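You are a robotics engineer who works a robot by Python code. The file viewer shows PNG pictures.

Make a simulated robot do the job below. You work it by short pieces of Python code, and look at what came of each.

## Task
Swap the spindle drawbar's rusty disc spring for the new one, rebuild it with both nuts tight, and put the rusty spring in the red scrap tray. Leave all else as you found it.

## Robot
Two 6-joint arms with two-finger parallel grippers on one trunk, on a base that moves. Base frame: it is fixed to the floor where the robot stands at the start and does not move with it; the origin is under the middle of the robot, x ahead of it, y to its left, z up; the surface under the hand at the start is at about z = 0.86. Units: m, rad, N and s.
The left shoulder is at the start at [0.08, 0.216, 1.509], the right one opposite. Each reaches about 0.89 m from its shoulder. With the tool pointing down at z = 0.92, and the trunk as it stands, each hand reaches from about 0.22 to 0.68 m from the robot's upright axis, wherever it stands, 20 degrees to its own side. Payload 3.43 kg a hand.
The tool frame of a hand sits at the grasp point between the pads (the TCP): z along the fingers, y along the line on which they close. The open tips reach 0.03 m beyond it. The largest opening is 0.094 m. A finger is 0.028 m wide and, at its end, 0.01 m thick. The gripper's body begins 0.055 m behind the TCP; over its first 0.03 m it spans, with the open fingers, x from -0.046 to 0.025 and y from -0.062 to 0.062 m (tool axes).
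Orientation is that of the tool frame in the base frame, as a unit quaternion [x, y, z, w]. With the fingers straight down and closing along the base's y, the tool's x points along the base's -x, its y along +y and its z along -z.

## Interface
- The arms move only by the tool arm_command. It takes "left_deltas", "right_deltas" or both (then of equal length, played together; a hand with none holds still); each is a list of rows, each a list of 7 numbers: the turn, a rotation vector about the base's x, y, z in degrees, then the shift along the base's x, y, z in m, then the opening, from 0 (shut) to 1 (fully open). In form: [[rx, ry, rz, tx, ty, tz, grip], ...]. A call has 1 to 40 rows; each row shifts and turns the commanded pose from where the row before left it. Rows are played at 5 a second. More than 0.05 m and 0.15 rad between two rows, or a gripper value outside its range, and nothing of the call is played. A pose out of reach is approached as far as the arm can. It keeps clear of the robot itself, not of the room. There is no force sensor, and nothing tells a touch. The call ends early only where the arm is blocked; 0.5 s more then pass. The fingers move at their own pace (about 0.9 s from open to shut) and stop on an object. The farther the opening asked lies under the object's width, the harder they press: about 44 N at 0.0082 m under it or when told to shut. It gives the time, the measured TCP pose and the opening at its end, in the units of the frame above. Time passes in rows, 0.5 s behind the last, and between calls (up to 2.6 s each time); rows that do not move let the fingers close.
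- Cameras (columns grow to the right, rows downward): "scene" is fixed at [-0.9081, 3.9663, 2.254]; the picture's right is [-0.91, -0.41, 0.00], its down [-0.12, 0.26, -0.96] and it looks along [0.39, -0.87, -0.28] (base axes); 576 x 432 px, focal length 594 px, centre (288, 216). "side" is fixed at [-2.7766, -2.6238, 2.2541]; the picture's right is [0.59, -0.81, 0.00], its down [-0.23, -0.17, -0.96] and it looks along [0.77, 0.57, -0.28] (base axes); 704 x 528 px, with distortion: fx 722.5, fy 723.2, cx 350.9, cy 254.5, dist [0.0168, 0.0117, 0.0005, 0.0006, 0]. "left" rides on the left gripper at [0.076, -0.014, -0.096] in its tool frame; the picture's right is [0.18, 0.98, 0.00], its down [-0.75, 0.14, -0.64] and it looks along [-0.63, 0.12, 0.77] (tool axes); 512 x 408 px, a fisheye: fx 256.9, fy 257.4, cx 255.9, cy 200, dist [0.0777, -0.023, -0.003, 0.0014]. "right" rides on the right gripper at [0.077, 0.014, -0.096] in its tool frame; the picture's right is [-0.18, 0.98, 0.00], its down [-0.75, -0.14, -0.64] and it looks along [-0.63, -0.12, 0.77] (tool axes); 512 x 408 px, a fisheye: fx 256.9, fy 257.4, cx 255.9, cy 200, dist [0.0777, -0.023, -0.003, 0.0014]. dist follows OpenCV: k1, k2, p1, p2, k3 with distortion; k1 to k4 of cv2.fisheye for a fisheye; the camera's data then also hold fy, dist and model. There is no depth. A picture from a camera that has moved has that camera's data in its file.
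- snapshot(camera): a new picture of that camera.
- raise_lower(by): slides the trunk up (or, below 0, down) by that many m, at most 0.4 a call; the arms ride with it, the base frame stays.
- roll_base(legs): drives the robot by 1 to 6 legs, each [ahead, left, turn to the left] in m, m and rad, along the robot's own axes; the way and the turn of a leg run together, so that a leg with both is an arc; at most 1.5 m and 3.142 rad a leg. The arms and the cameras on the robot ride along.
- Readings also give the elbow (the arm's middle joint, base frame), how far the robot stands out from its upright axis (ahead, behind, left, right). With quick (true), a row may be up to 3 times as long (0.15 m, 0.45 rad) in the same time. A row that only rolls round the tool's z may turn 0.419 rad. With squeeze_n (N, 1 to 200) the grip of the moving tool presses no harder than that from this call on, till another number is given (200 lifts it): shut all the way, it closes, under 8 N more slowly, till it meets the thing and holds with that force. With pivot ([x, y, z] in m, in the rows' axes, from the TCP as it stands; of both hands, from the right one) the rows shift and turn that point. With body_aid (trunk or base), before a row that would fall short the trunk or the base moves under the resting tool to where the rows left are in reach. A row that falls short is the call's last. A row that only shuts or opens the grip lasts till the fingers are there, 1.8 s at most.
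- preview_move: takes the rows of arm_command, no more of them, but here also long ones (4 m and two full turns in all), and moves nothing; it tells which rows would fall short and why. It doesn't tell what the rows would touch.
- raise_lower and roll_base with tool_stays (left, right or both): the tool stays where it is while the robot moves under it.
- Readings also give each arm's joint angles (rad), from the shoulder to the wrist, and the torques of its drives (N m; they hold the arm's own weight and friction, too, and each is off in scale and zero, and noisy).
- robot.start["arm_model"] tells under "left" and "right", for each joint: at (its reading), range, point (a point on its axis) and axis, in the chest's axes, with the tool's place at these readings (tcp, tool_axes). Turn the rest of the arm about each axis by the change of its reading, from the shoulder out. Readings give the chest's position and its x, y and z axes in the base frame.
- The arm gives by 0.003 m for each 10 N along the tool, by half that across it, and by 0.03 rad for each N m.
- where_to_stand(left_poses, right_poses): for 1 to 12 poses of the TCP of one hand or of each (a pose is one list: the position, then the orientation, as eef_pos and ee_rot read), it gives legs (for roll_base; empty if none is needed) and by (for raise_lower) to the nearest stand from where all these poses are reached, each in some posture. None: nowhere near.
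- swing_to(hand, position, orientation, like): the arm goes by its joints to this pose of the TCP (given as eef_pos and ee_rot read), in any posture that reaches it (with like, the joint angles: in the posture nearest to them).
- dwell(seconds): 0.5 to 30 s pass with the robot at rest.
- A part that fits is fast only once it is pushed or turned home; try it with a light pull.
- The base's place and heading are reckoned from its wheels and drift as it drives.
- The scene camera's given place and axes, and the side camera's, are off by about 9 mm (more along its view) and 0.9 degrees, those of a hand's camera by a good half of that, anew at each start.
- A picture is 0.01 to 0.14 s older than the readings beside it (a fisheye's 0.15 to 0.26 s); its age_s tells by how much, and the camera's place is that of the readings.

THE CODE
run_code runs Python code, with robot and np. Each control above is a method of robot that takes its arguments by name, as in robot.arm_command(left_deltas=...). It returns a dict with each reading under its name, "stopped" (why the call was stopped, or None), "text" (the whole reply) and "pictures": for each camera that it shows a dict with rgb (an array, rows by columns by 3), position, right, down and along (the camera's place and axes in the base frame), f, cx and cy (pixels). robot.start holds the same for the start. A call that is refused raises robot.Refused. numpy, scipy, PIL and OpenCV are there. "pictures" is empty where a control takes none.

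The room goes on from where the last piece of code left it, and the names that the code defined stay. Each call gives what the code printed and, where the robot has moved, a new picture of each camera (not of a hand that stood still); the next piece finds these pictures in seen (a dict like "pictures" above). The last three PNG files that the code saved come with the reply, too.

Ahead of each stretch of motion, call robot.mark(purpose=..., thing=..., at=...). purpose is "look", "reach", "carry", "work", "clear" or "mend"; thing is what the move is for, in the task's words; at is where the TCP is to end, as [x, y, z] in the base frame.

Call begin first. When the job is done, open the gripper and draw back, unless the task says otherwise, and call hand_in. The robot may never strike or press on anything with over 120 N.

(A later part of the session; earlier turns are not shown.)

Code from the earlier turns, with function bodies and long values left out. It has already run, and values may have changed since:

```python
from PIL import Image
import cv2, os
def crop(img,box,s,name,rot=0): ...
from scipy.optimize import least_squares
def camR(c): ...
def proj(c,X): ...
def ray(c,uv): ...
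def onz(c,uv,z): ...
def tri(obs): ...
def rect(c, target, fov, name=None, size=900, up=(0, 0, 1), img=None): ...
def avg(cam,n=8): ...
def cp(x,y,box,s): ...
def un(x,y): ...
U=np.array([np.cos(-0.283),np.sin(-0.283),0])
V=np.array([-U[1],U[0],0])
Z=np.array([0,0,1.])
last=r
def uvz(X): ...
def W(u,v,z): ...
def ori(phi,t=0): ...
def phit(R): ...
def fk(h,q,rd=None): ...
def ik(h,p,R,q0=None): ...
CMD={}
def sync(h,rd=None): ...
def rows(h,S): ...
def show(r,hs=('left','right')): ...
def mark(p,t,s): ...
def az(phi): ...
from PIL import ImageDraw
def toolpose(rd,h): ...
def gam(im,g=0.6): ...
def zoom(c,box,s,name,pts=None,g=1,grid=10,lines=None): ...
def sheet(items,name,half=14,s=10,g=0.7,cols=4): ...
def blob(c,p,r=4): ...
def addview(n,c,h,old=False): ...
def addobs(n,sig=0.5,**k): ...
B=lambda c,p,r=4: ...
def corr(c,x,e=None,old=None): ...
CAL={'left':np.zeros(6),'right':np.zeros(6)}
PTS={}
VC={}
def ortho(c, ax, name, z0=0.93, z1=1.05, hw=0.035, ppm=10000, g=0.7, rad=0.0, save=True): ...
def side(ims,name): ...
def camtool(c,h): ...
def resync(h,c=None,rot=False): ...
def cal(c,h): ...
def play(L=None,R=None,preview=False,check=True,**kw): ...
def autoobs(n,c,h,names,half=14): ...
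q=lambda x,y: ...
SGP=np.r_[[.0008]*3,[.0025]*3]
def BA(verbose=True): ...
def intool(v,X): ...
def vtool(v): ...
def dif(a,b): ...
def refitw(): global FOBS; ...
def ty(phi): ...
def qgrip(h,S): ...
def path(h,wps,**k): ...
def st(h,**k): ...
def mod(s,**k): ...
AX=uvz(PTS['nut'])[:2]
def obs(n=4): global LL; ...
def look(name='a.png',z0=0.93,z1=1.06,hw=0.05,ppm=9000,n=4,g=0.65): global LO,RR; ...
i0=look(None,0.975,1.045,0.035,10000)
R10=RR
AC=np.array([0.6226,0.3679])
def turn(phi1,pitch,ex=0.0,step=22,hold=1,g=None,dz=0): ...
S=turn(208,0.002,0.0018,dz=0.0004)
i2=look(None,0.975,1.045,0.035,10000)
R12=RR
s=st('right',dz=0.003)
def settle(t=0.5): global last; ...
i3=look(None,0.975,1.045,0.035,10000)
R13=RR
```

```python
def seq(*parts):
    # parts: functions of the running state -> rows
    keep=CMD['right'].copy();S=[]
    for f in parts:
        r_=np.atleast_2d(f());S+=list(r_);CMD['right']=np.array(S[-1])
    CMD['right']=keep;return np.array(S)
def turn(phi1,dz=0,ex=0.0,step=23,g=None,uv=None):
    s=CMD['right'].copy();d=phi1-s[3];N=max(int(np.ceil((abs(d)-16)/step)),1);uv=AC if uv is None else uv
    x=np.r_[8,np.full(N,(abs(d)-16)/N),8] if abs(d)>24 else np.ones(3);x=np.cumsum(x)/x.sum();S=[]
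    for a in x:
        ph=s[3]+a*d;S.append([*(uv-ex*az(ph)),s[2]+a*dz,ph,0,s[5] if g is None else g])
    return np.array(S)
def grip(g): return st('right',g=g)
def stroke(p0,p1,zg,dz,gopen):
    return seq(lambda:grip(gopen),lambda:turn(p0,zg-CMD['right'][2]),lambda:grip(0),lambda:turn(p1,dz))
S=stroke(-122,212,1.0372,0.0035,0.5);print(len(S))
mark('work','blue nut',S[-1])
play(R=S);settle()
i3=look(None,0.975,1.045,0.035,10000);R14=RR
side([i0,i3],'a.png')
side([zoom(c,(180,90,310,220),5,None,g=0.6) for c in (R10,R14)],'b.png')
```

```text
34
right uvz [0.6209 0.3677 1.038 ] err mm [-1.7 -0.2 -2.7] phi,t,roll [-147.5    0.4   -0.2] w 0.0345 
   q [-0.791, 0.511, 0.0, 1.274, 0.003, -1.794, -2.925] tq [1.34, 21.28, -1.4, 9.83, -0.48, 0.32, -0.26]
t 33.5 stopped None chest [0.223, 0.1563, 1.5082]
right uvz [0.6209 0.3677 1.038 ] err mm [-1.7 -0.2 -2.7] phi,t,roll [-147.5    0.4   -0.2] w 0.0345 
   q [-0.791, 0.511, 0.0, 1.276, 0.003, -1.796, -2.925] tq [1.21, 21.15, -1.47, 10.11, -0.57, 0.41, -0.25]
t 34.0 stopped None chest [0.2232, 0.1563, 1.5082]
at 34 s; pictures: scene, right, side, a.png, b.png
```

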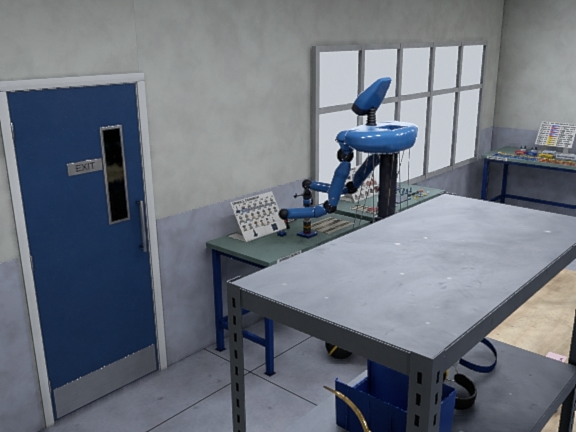

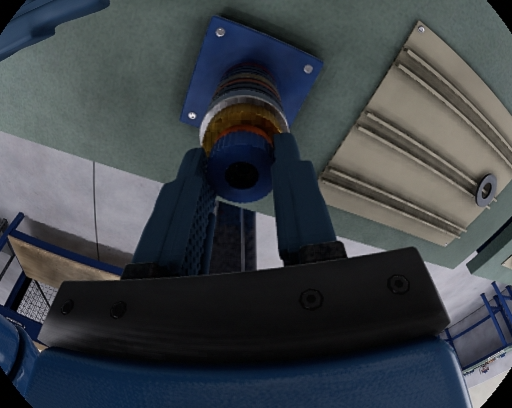

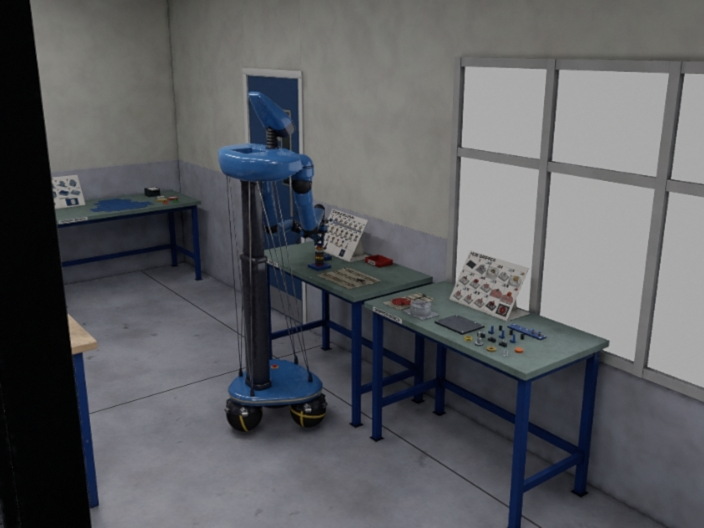

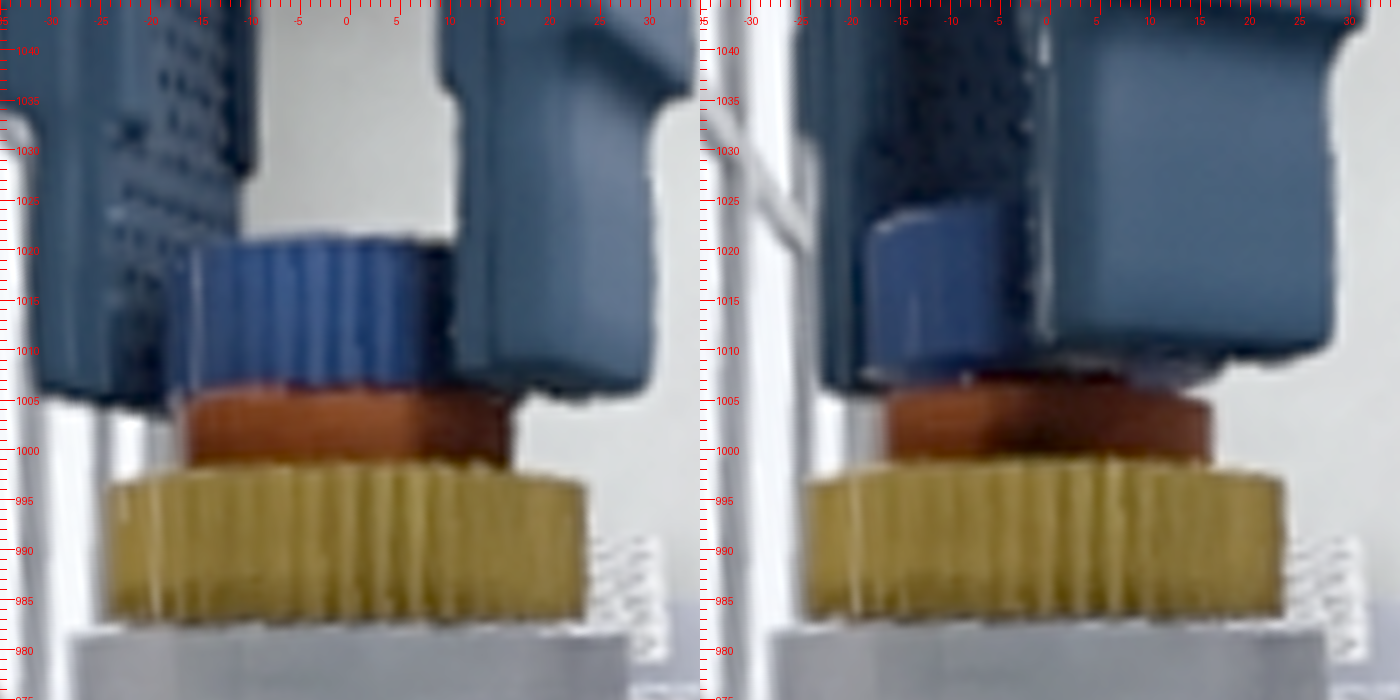

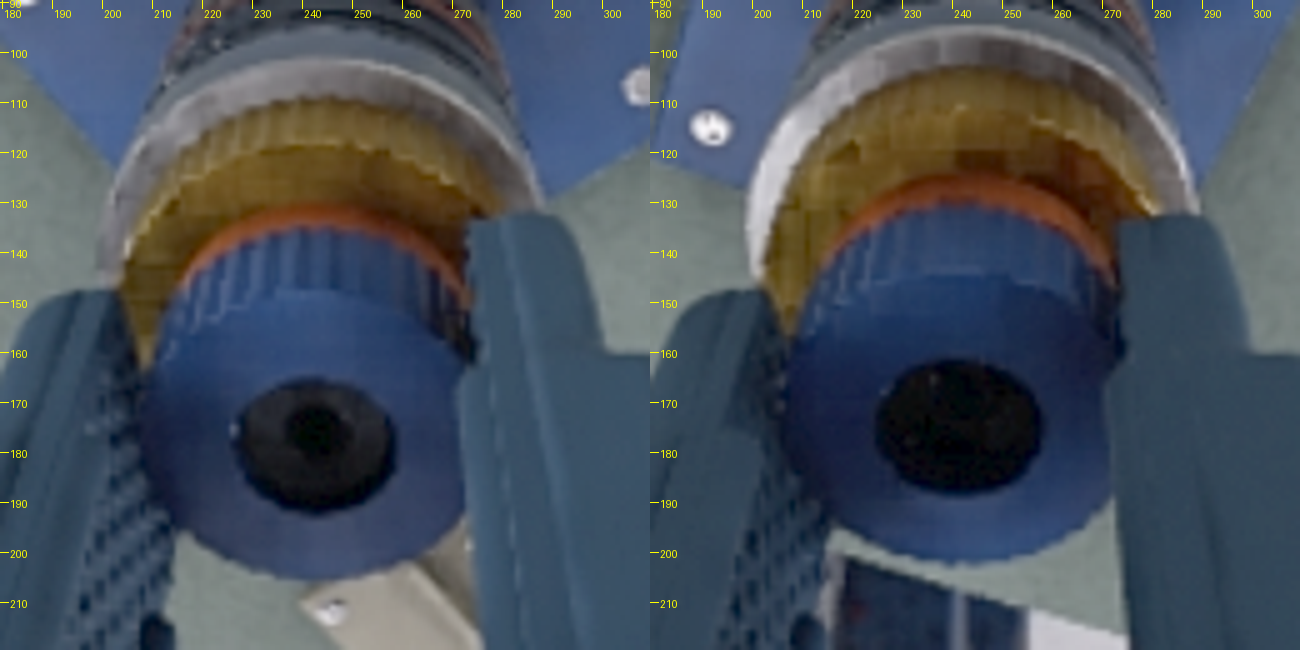

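```python
AC=np.array([0.6227,0.3682])
S=stroke(-122,212,1.0385,0.0038,0.5)
mark('work','blue nut',S[-1])
play(R=S);settle()
i3=look(None,0.975,1.045,0.035,10000);R15=RR
side([i0,i3],'a.png')
side([zoom(c,(180,90,310,220),5,None,g=0.6) for c in (R14,R15)],'b.png')
```

```text
right uvz [0.6215 0.3678 1.0387] err mm [-1.2 -0.4 -3.6] phi,t,roll [-148.     0.1   -0.1] w 0.0346 
   q [-0.792, 0.508, 0.0, 1.29, 0.002, -1.798, -2.916] tq [0.01, 20.71, -1.53, 9.61, -0.44, -0.09, -0.25]
t 42.2 stopped None chest [0.2241, 0.156, 1.5075]
right uvz [0.6215 0.3678 1.0387] err mm [-1.2 -0.4 -3.6] phi,t,roll [-148.     0.1   -0.1] w 0.0346 
   q [-0.792, 0.508, 0.0, 1.29, 0.002, -1.798, -2.916] tq [0.35, 20.34, -1.56, 10.12, -0.3, -0.13, -0.16]
t 42.7 stopped None chest [0.224, 0.156, 1.5075]
at 43 s; pictures: scene, side, a.png, b.png
```

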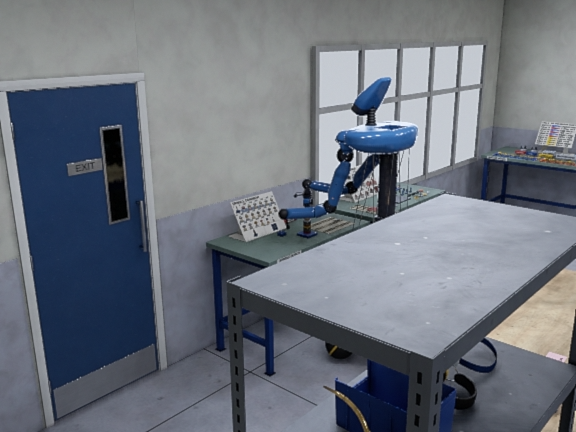

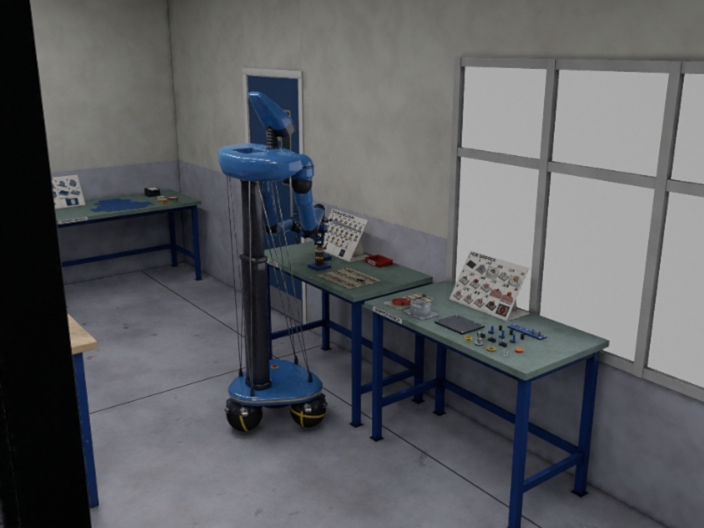

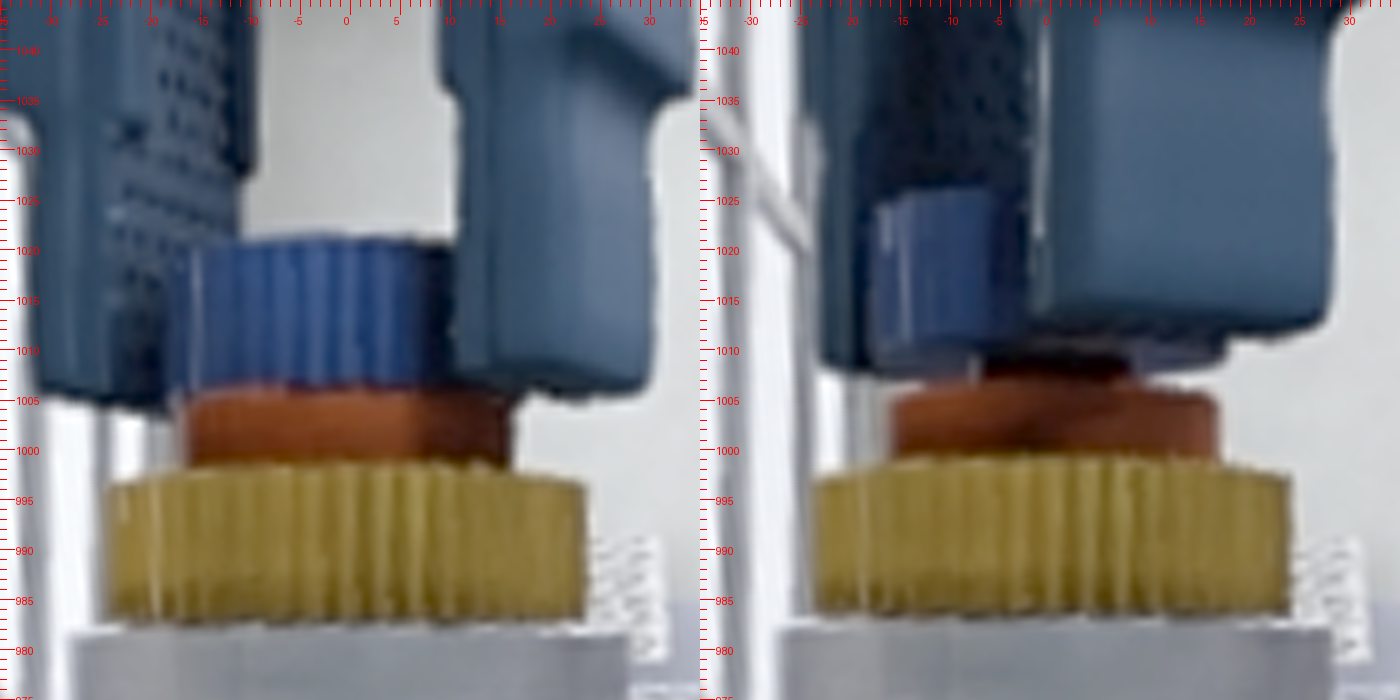

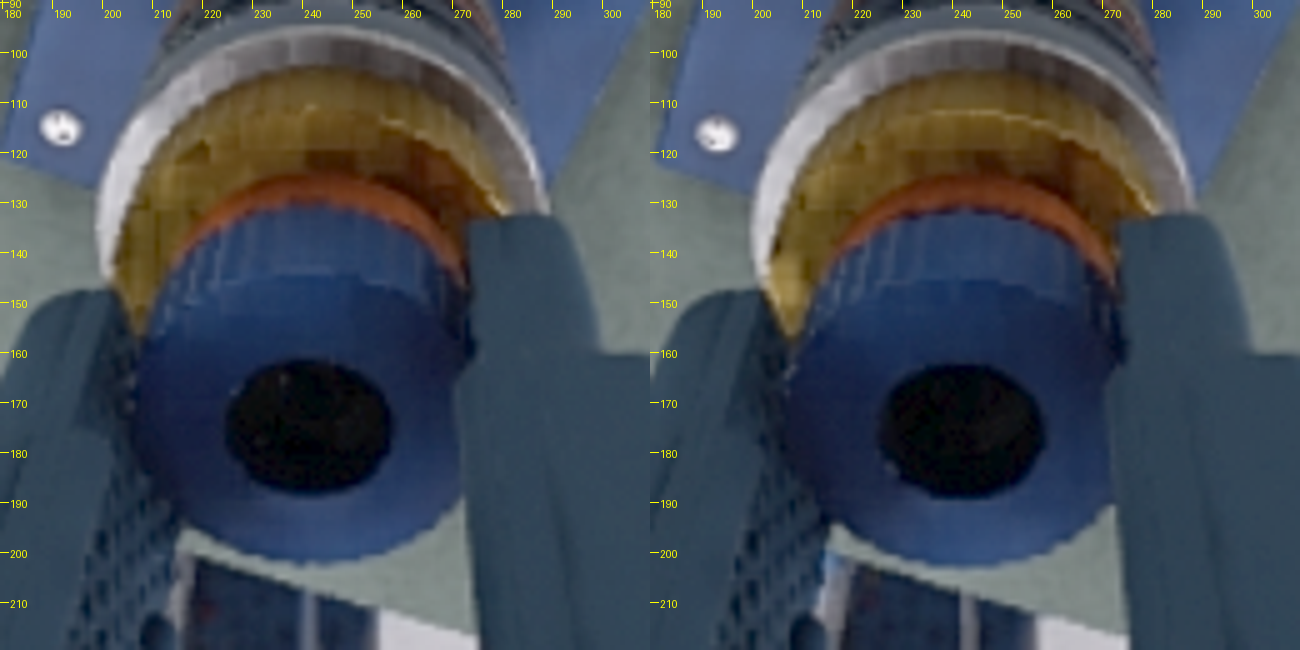

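```python
zg=1.0385;nb=3
for k in range(4):
    zg+=0.0014
    S=stroke(-122,212,zg,0.0038,0.5)
    mark('work','blue nut',S[-1])
    play(R=S);nb+=1;tq=last['right_joint torques']
    if last['stopped'] or (tq[1]<19.0 and tq[3]<9.0): break
settle();print('strokes',nb)
i4=look(None,0.975,1.045,0.035,10000);R16=RR
side([i3,i4],'a.png')
side([zoom(c,(180,90,310,220),5,None,g=0.6) for c in (R15,R16)],'b.png')
```

```text
right uvz [0.6219 0.3676 1.0401] err mm [-0.8 -0.6 -3.6] phi,t,roll [-147.8    0.4    0.2] w 0.0346 
   q [-0.792, 0.513, 0.0, 1.281, 0.0, -1.801, -2.92] tq [1.32, 22.53, -1.41, 11.43, -0.65, 0.4, -0.27]
t 50.7 stopped None chest [0.2224, 0.1574, 1.5087]
right uvz [0.6206 0.3679 1.0461] err mm [-2.1 -0.3  1. ] phi,t,roll [-148.     0.3   -0.2] w 0.0345 
   q [-0.792, 0.513, 0.0, 1.3, 0.002, -1.817, -2.915] tq [-0.63, 17.0, -1.48, 8.29, -0.1, 0.0, -0.17]
t 59.6 stopped None chest [0.2226, 0.1571, 1.5087]
right uvz [0.6205 0.3679 1.0459] err mm [-2.2 -0.3  0.8] phi,t,roll [-148.     0.3   -0.2] w 0.0345 
   q [-0.792, 0.513, 0.0, 1.299, 0.002, -1.817, -2.915] tq [-0.24, 17.38, -1.56, 7.88, -0.07, 0.07, -0.21]
t 60.1 stopped None chest [0.2225, 0.1571, 1.5087]
strokes 5
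at 60 s; pictures: scene, right, side, a.png, b.png
```

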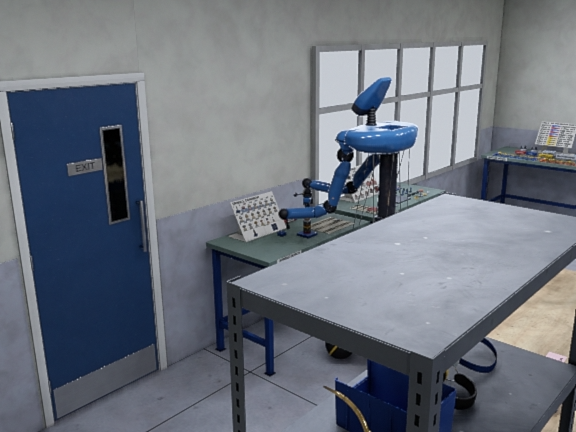

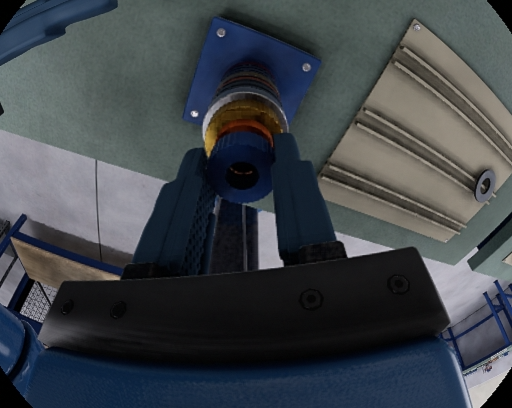

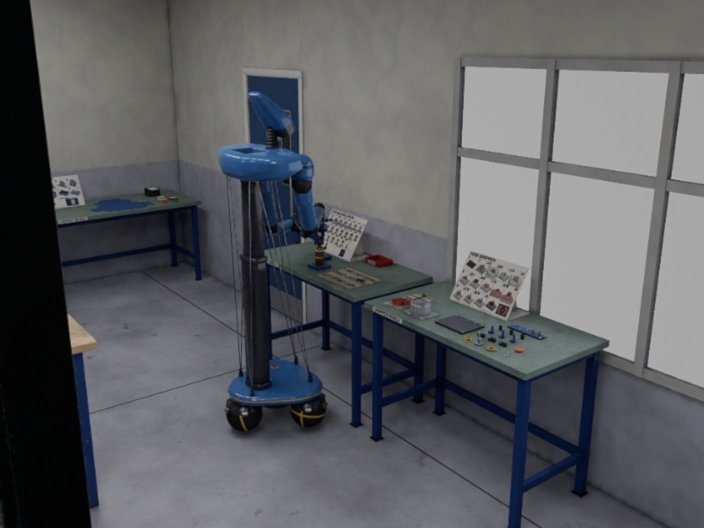

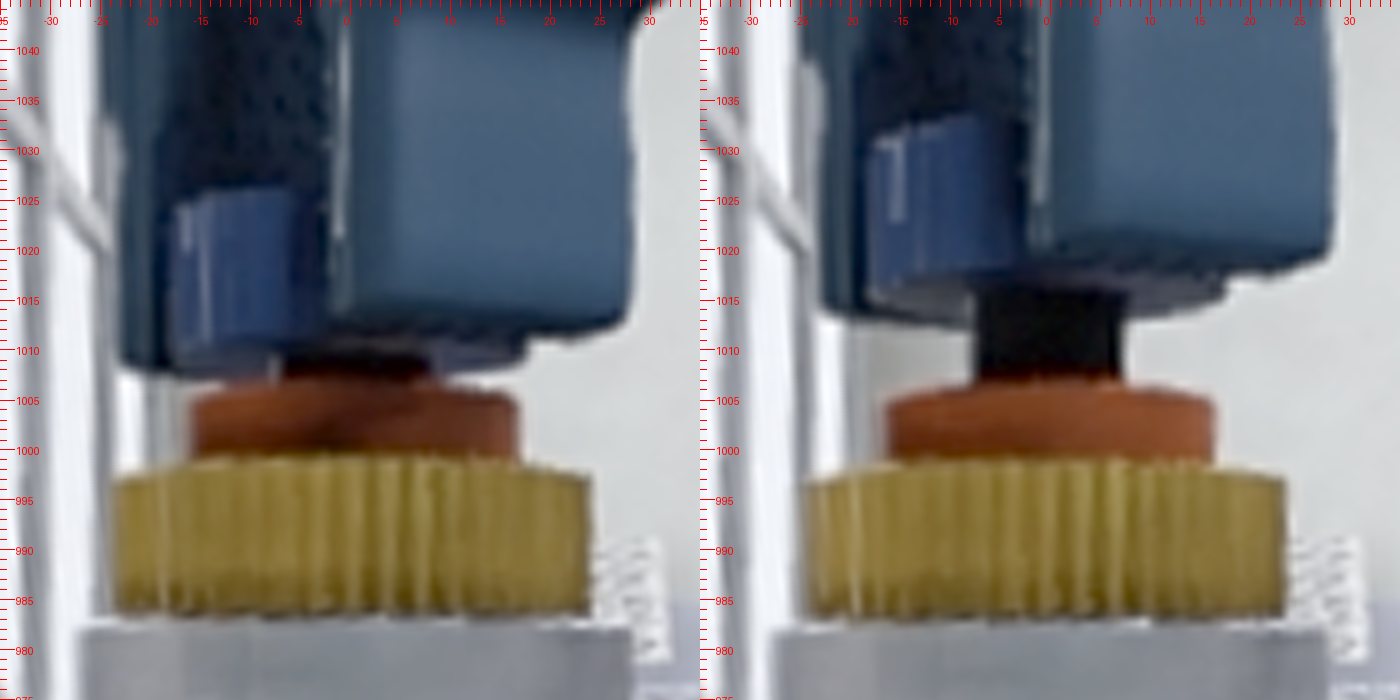

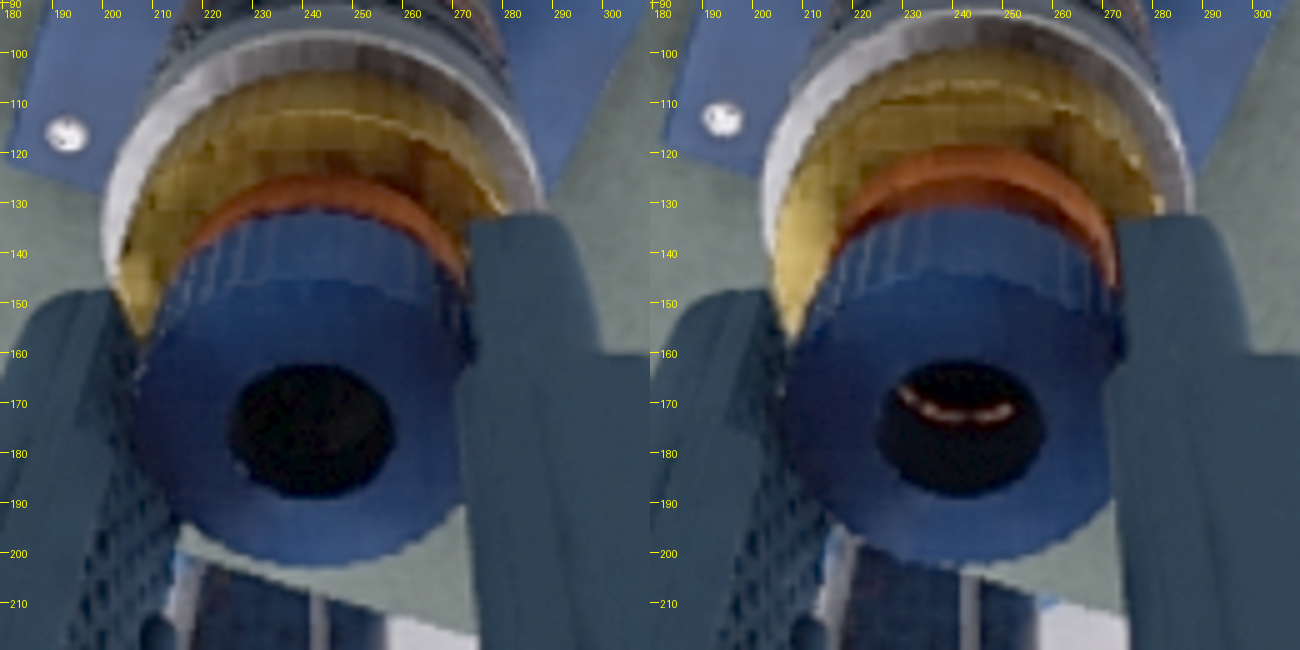

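```python
def top(c,z,u0,u1,v0,v1,ppm=3000,g=0.8,name=None,tick=10):
    vs=np.arange(v1,v0,-1/ppm);us=np.arange(u1,u0,-1/ppm);Vv,Uu=np.meshgrid(vs,us)
    Pw=Uu.ravel()[:,None]*U+Vv.ravel()[:,None]*V+z*Z
    uv=proj(c,Pw).astype(np.float32).reshape(*Vv.shape,2)
    im=Image.fromarray(cv2.remap(gam(c['rgb'],g),uv[...,0],uv[...,1],cv2.INTER_CUBIC));dr=ImageDraw.Draw(im)
    for u in np.arange(np.ceil(u0*1000/tick)*tick,u1*1000,tick):
        y=(u1-u/1000)*ppm;dr.line([0,y,10,y],fill='red');dr.text((12,y-5),'%d'%u,fill='red')
    for v in np.arange(np.ceil(v0*1000/tick)*tick,v1*1000,tick):
        x=(v1-v/1000)*ppm;dr.line([x,0,x,10],fill='red');dr.text((x-8,11),'%d'%v,fill='red')
    if name: im.save(name)
    return im
def resect(c,h,names=('pNR','pNL','pFR','pFL'),extra={},r=5,show_=True):
    cc=cal(c,h);ob=dict(extra)
    for a in names:
        p=proj(cc,PTS[a])[0]
        try:
            b_=B(c,B(c,p,r+1),r)
            if np.linalg.norm(b_-p)<4 and c['rgb'][int(round(b_[1])),int(round(b_[0])),0]>70: ob[a]=b_
        except Exception: pass
    f=lambda e:np.r_[np.concatenate([(proj(corr(c,CAL[h],e),PTS[a])[0]-p)/0.35 for a,p in ob.items()]),e/SGP]
    s=least_squares(f,np.zeros(6),x_scale=.001,loss='soft_l1',f_scale=2)
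    if show_: print('resect',list(ob),np.round(s.x*1000,1),np.round(s.fun[:-6]*.35,1))
    return corr(c,CAL[h],s.x)
C16=resect(R16,'right',('pNL','pFR','pFL'),dict(mFL=(417.5,27.5)))
side([top(C16,0.869,0.5,0.78,0.15,0.26,4000),top(VC['R9'],0.869,0.5,0.78,0.15,0.26,4000),top(VC['L0'],0.869,0.5,0.78,0.15,0.26,4000)],'a.png')
side([top(C16,0.869,0.5,0.78,-0.1,0.01,4000),top(VC['R0'],0.869,0.5,0.78,-0.1,0.01,4000),top(VC['R4'],0.869,0.5,0.78,-0.1,0.01,4000)],'b.png')
zoom(R16,(300,10,512,250),5,'c.png',g=0.8)
```

```text
resect ['mFL', 'pNL', 'pFR', 'pFL'] [ 0.5  0.2 -0.6  3.3 -0.5  0.9] [-0.5 -0.4 -0.2  0.   0.3  0.5  0.2 -0.2]
at 60 s; pictures: a.png, b.png, c.png
```

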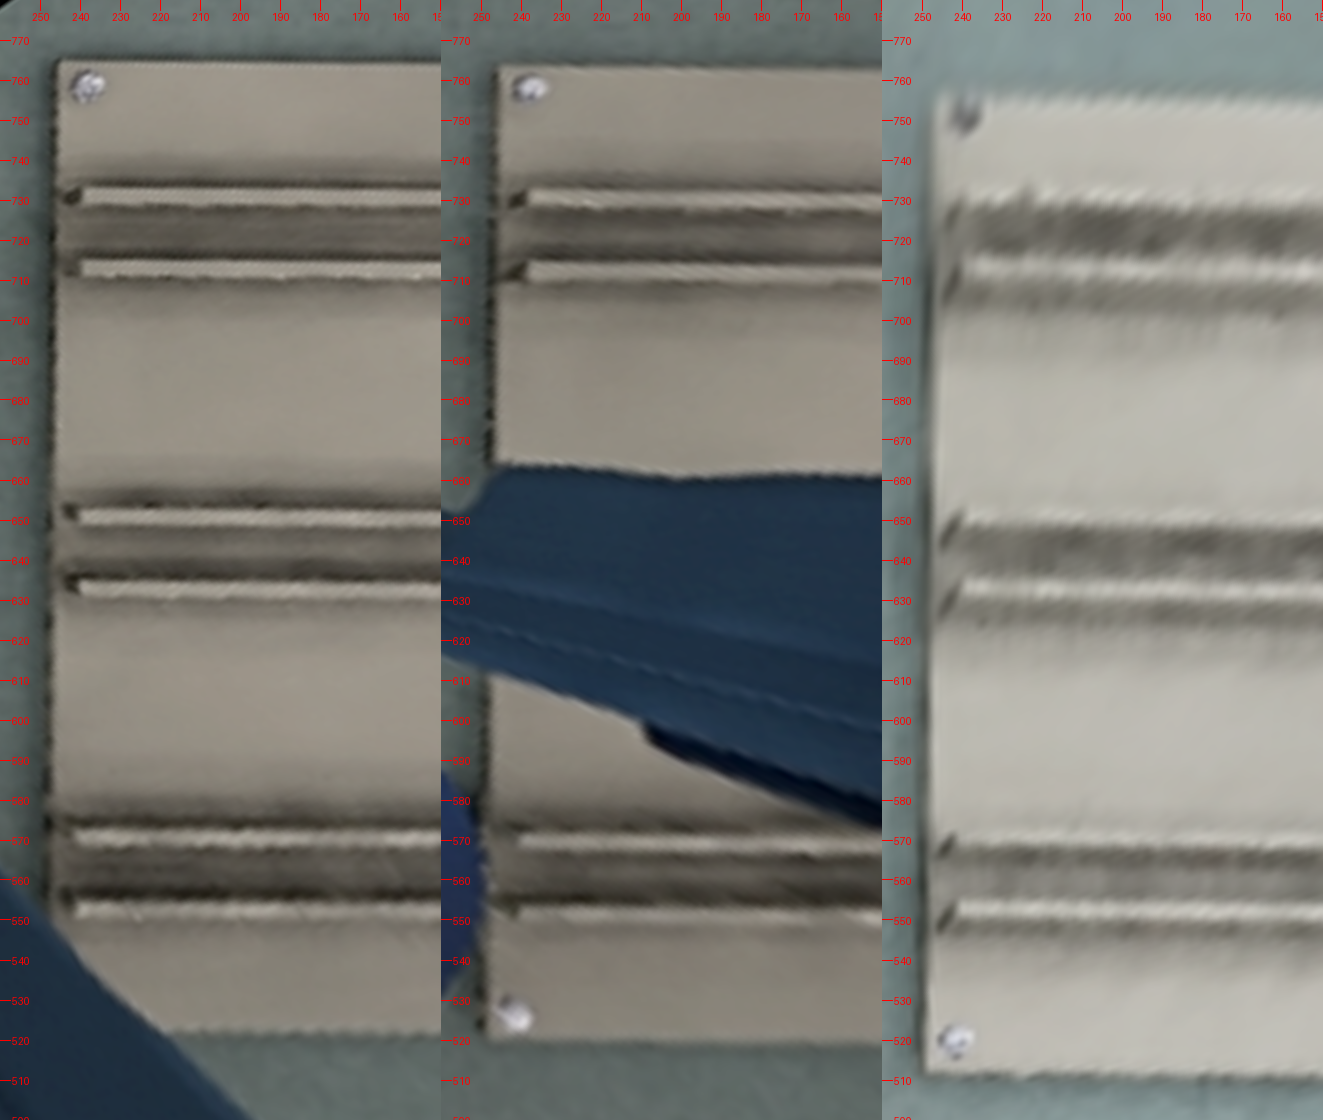

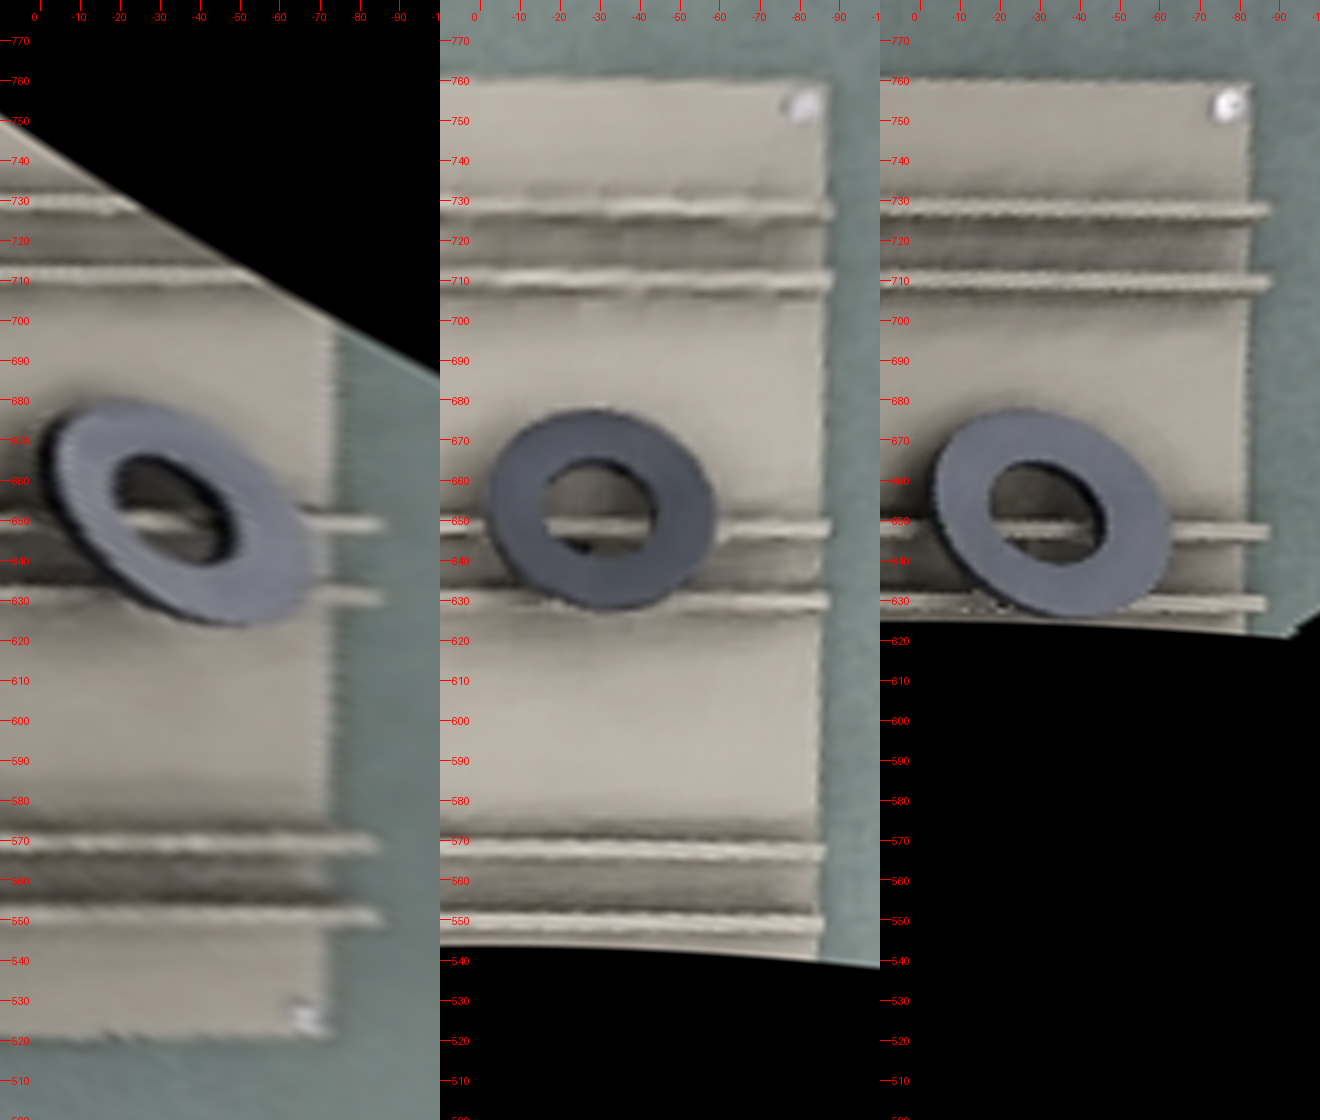

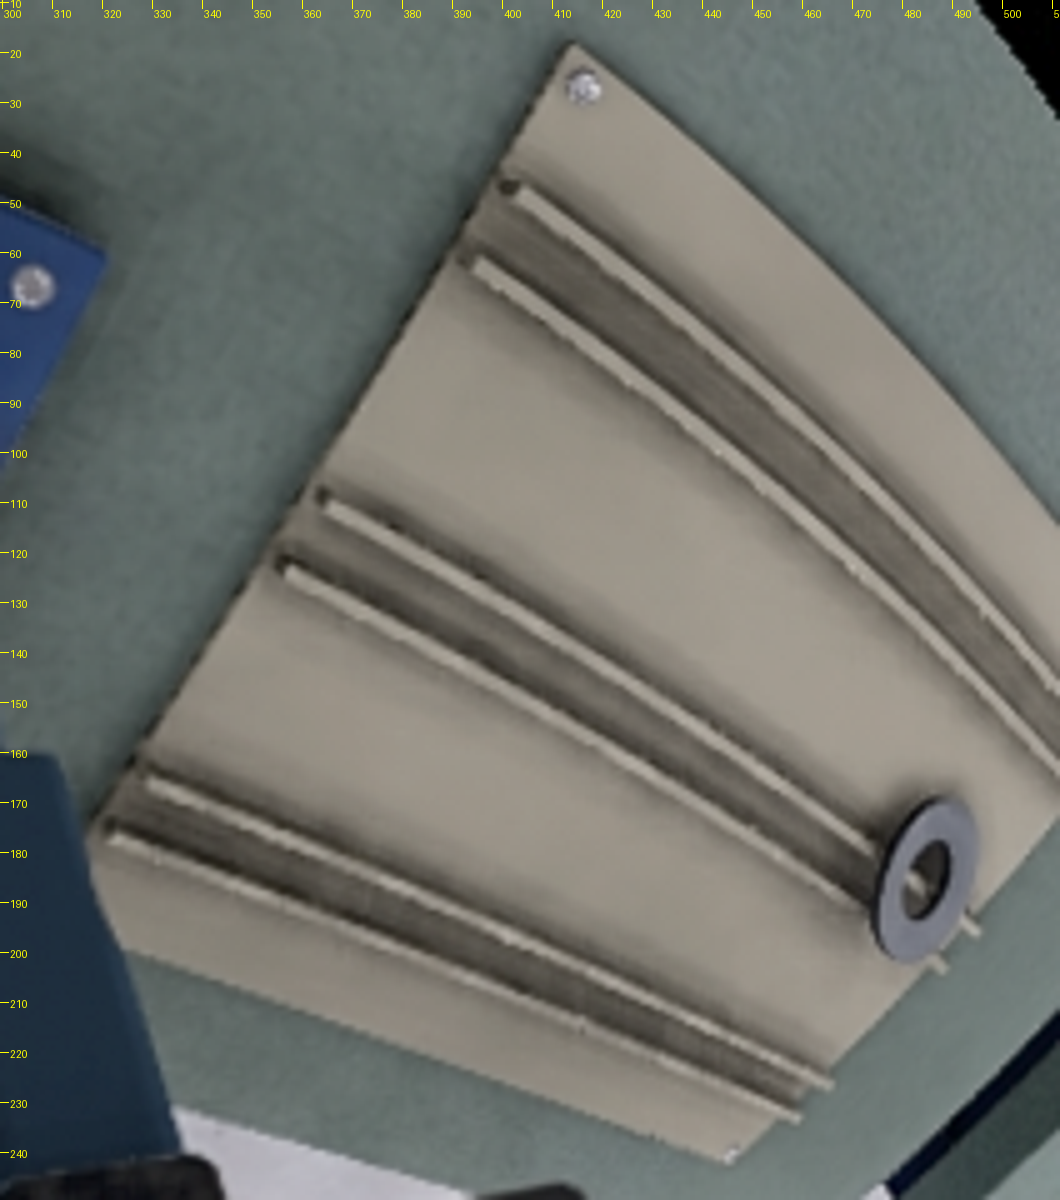

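```python
def railu(row,v): return 0.5611+0.0801*(row-1)+0.0095*(v-0.2)
PL={}
PL['blue']=np.array([railu(3,0.205),0.205,0.8988,90,0,0])
def carry_out(p,zclear,vmax=0.035,phi_mid=None):
    s=CMD['right'].copy();p=np.array(p,float);d=p[3]-s[3]
    mid=0.55*s[:2]+0.45*p[:2]
    return path('right',[mod(s,z=zclear,dphi=0.08*d),[*mid,zclear-0.006,s[3]+0.42*d,0,s[5]],[*(p[:2]*0.96+s[:2]*0.04),p[2]+0.05,s[3]+0.85*d,0,s[5]],mod(p,dz=0.012,g=s[5]),mod(p,g=s[5])],vmax=vmax)
S=carry_out(PL['blue'],1.063);print(len(S));print(S)
BLUE_OFF=CMD['right'].copy()
mark('carry','blue nut',PL['blue'])
play(R=S);settle()
R17=avg('right',3);O17=obs(4)
zoom(R17,(130,60,370,260),5,'a.png',g=0.7)
ortho(O17,AX,'b.png',0.93,1.04,0.04,10000,0.6)
```

```text
20
[[  0.6227   0.3682   1.0556 207.6094   0.       0.    ]
 [  0.6227   0.3682   1.0628 203.0389   0.       0.    ]
 [  0.6236   0.3668   1.0629 198.1262   0.       0.    ]
 [  0.6269   0.3612   1.0626 192.7425   0.       0.    ]
 [  0.6329   0.3513   1.0621 186.805    0.       0.    ]
 [  0.6413   0.3374   1.0612 180.2853   0.       0.    ]
 [  0.6513   0.3209   1.0599 173.2119   0.       0.    ]
 [  0.6615   0.304    1.0582 165.6675   0.       0.    ]
 [  0.6702   0.2896   1.0556 157.7808   0.       0.    ]
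 [  0.6792   0.2747   1.0466 149.7143   0.       0.    ]
 [  0.6887   0.2591   1.0315 141.6477   0.       0.    ]
 [  0.6976   0.2442   1.0128 133.7611   0.       0.    ]
 [  0.7054   0.2314   0.9931 126.2167   0.       0.    ]
 [  0.7115   0.2214   0.9744 119.1433   0.       0.    ]
 [  0.7156   0.2145   0.9583 112.6236   0.       0.    ]
 [  0.7179   0.2107   0.9456 106.5563   0.       0.    ]
 [  0.7195   0.208    0.9361  99.6498   0.       0.    ]
 [  0.7207   0.2061   0.9271  93.6831   0.       0.    ]
 [  0.7213   0.2051   0.9162  90.3437   0.       0.    ]
 [  0.7213   0.205    0.8988  90.       0.       0.    ]]
right uvz [0.7213 0.2033 0.9017] err mm [-0.  -1.7  2.9] phi,t,roll [90.   0.2 -0.1] w 0.0345 
   q [-0.422, 0.531, 0.0, 0.812, 0.003, -1.339, -1.157] tq [-0.11, 14.85, -1.49, 5.39, 0.01, -0.09, -0.24]
t 64.6 stopped None chest [0.2213, 0.155, 1.5088]
right uvz [0.7213 0.2033 0.9016] err mm [-0.  -1.7  2.8] phi,t,roll [90.   0.1 -0.1] w 0.0345 
   q [-0.422, 0.531, 0.0, 0.812, 0.003, -1.34, -1.157] tq [-0.15, 14.79, -1.43, 5.52, -0.11, 0.08, -0.22]
t 65.1 stopped None chest [0.2216, 0.1549, 1.5087]
at 65 s; pictures: scene, right, side, a.png, b.png
```

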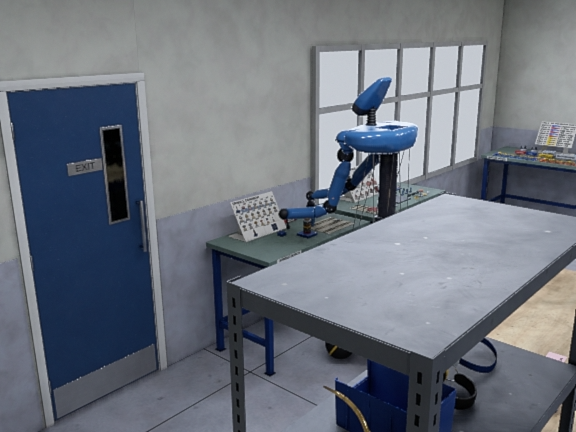

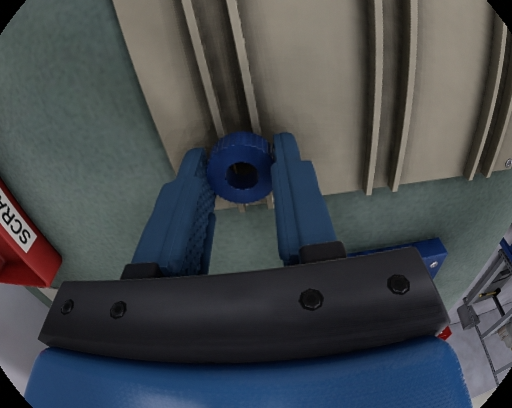

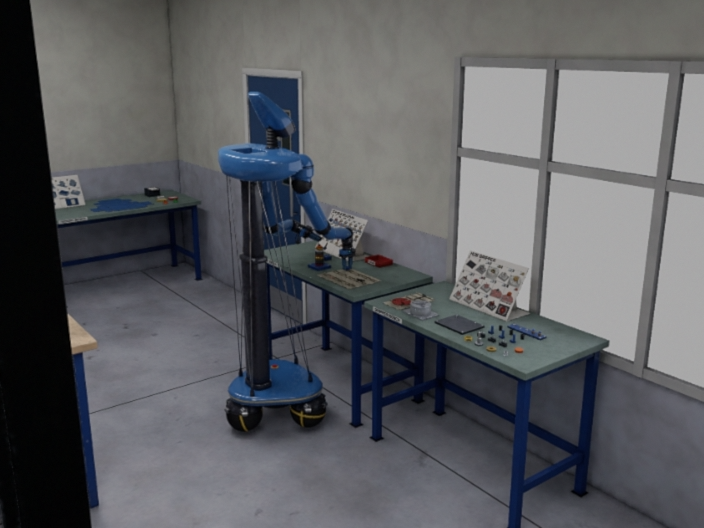

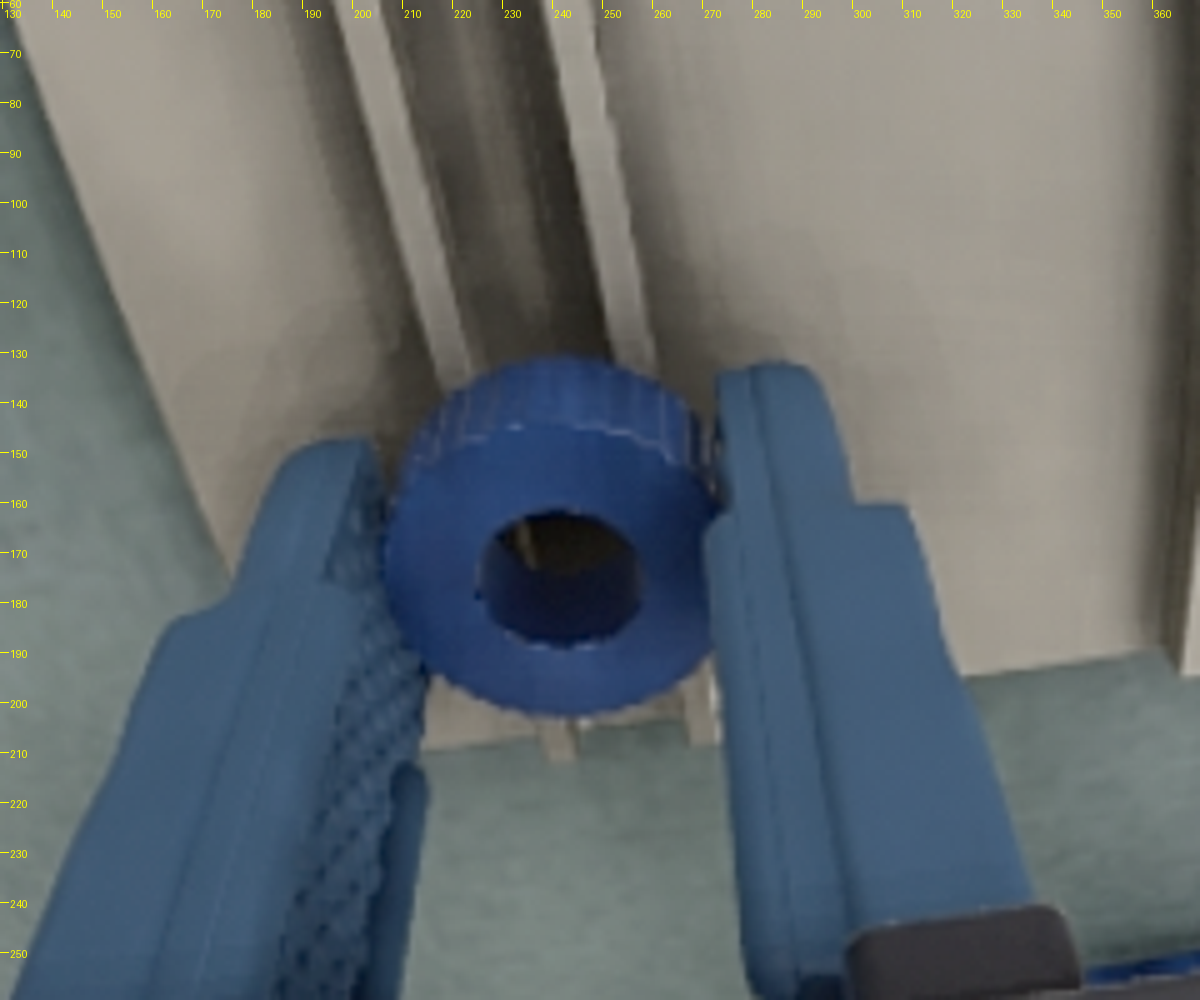

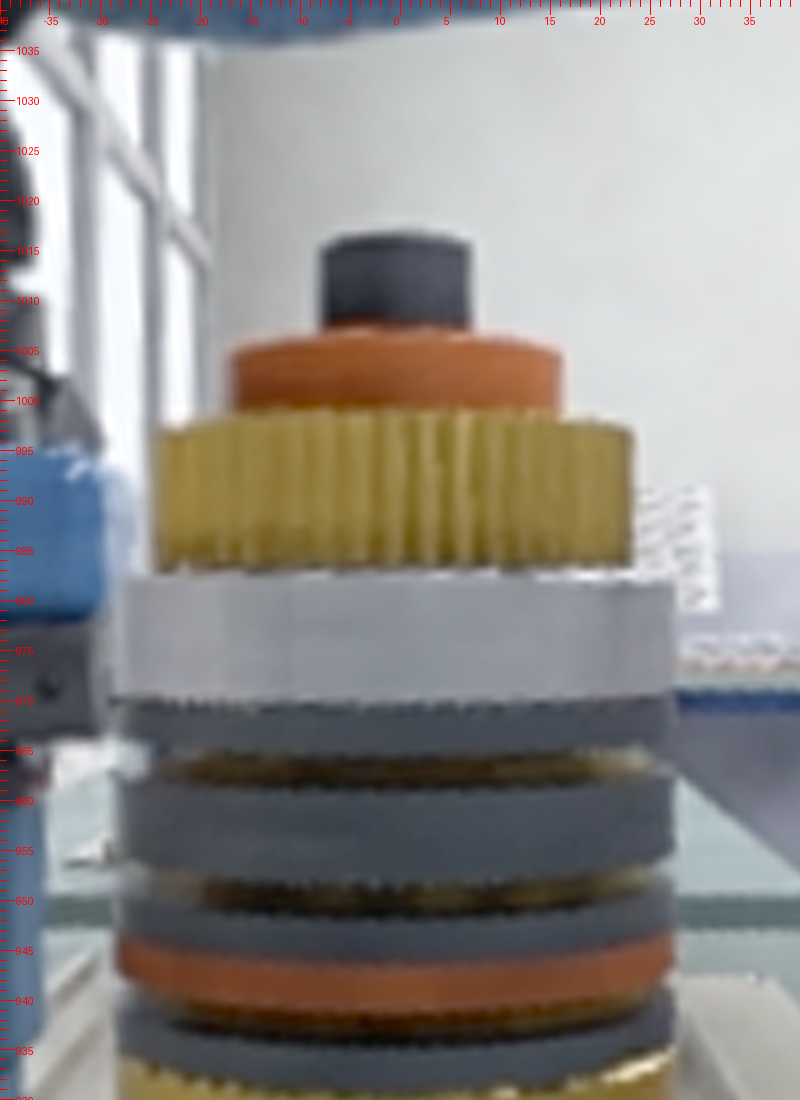

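```python
PL['blue_pick']=mod(PL['blue'],dz=0.0013)
def vert(s,dzs): return np.array([mod(s,dz=d) for d in dzs])
def to_shaft(z,phi,g,zclear=1.064,uv=None,vmax=0.04,slow=(0.02,0.011,0.005,0.0015,0)):
    s=CMD['right'].copy();uv=AC if uv is None else uv;d=phi-s[3]
    e=np.array([*uv,z,phi,0,g]);dirv=(s[:2]-uv);L=np.linalg.norm(dirv);dirv/=L
    wp=[mod(s,dz=0.03,dphi=0.06*d),[*(uv+dirv*min(0.085,0.6*L)),zclear-0.008,s[3]+0.65*d,0,g],[*(uv+dirv*0.012),zclear,s[3]+0.92*d,0,g]]
    if zclear-z>slow[0]+0.004: wp.append(mod(e,dz=slow[0]));tail=vert(e,slow[1:])
    else:
        sl=[x for x in slow if x<zclear-z-0.003];wp.append(mod(e,dz=sl[0]));tail=vert(e,sl[1:])
    S=path('right',wp,vmax=vmax)
    return np.vstack([S,tail]) if len(tail) else S
mark('clear','blue nut',CMD['right']);play(R=[grip(0.52)])
S=to_shaft(1.0303,90,0.52);print(S)
mark('reach','orange spacer',S[-1])
play(R=S);settle()
look('a.png',0.975,1.045,0.04,12000);R18=RR
zoom(R18,(180,90,310,220),7,'b.png',g=0.6)
```

```text
right uvz [0.7209 0.2039 0.8998] err mm [-0.4 -1.1  1. ] phi,t,roll [89.9  0.1 -0.1] w 0.0488 
   q [-0.422, 0.531, 0.0, 0.806, 0.003, -1.333, -1.157] tq [-0.27, 16.27, -1.6, 7.39, -0.02, -0.01, -0.26]
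t 65.9 stopped None chest [0.2246, 0.1564, 1.5078]
[[ 0.7213  0.205   0.9224 90.      0.      0.52  ]
 [ 0.72    0.2073  0.9477 90.      0.      0.52  ]
 [ 0.7126  0.2194  0.9803 90.      0.      0.52  ]
 [ 0.6984  0.2429  1.0161 90.      0.      0.52  ]
 [ 0.6803  0.2729  1.0448 90.      0.      0.52  ]
 [ 0.6632  0.3012  1.0573 90.      0.      0.52  ]
 [ 0.645   0.3314  1.0621 90.      0.      0.52  ]
 [ 0.6309  0.3546  1.064  90.      0.      0.52  ]
 [ 0.6227  0.3682  1.0503 90.      0.      0.52  ]
 [ 0.6227  0.3682  1.0413 90.      0.      0.52  ]
 [ 0.6227  0.3682  1.0353 90.      0.      0.52  ]
 [ 0.6227  0.3682  1.0318 90.      0.      0.52  ]
 [ 0.6227  0.3682  1.0303 90.      0.      0.52  ]]
right uvz [0.6201 0.3692 1.0311] err mm [-2.6  1.   0.8] phi,t,roll [90.   0.1 -0.1] w 0.0488 
   q [-0.792, 0.503, 0.0, 1.271, 0.002, -1.77, -0.785] tq [-0.19, 16.37, -1.47, 7.82, -0.06, 0.08, -0.24]
t 68.8 stopped None chest [0.2235, 0.1561, 1.5084]
right uvz [0.6202 0.3693 1.0312] err mm [-2.5  1.1  0.9] phi,t,roll [90.   0.2 -0.1] w 0.0488 
   q [-0.792, 0.503, 0.0, 1.271, 0.002, -1.77, -0.785] tq [-0.28, 16.71, -1.58, 7.72, -0.04, 0.03, -0.2]
t 69.3 stopped None chest [0.2235, 0.1562, 1.5084]
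at 69 s; pictures: scene, right, side, a.png, b.png
```

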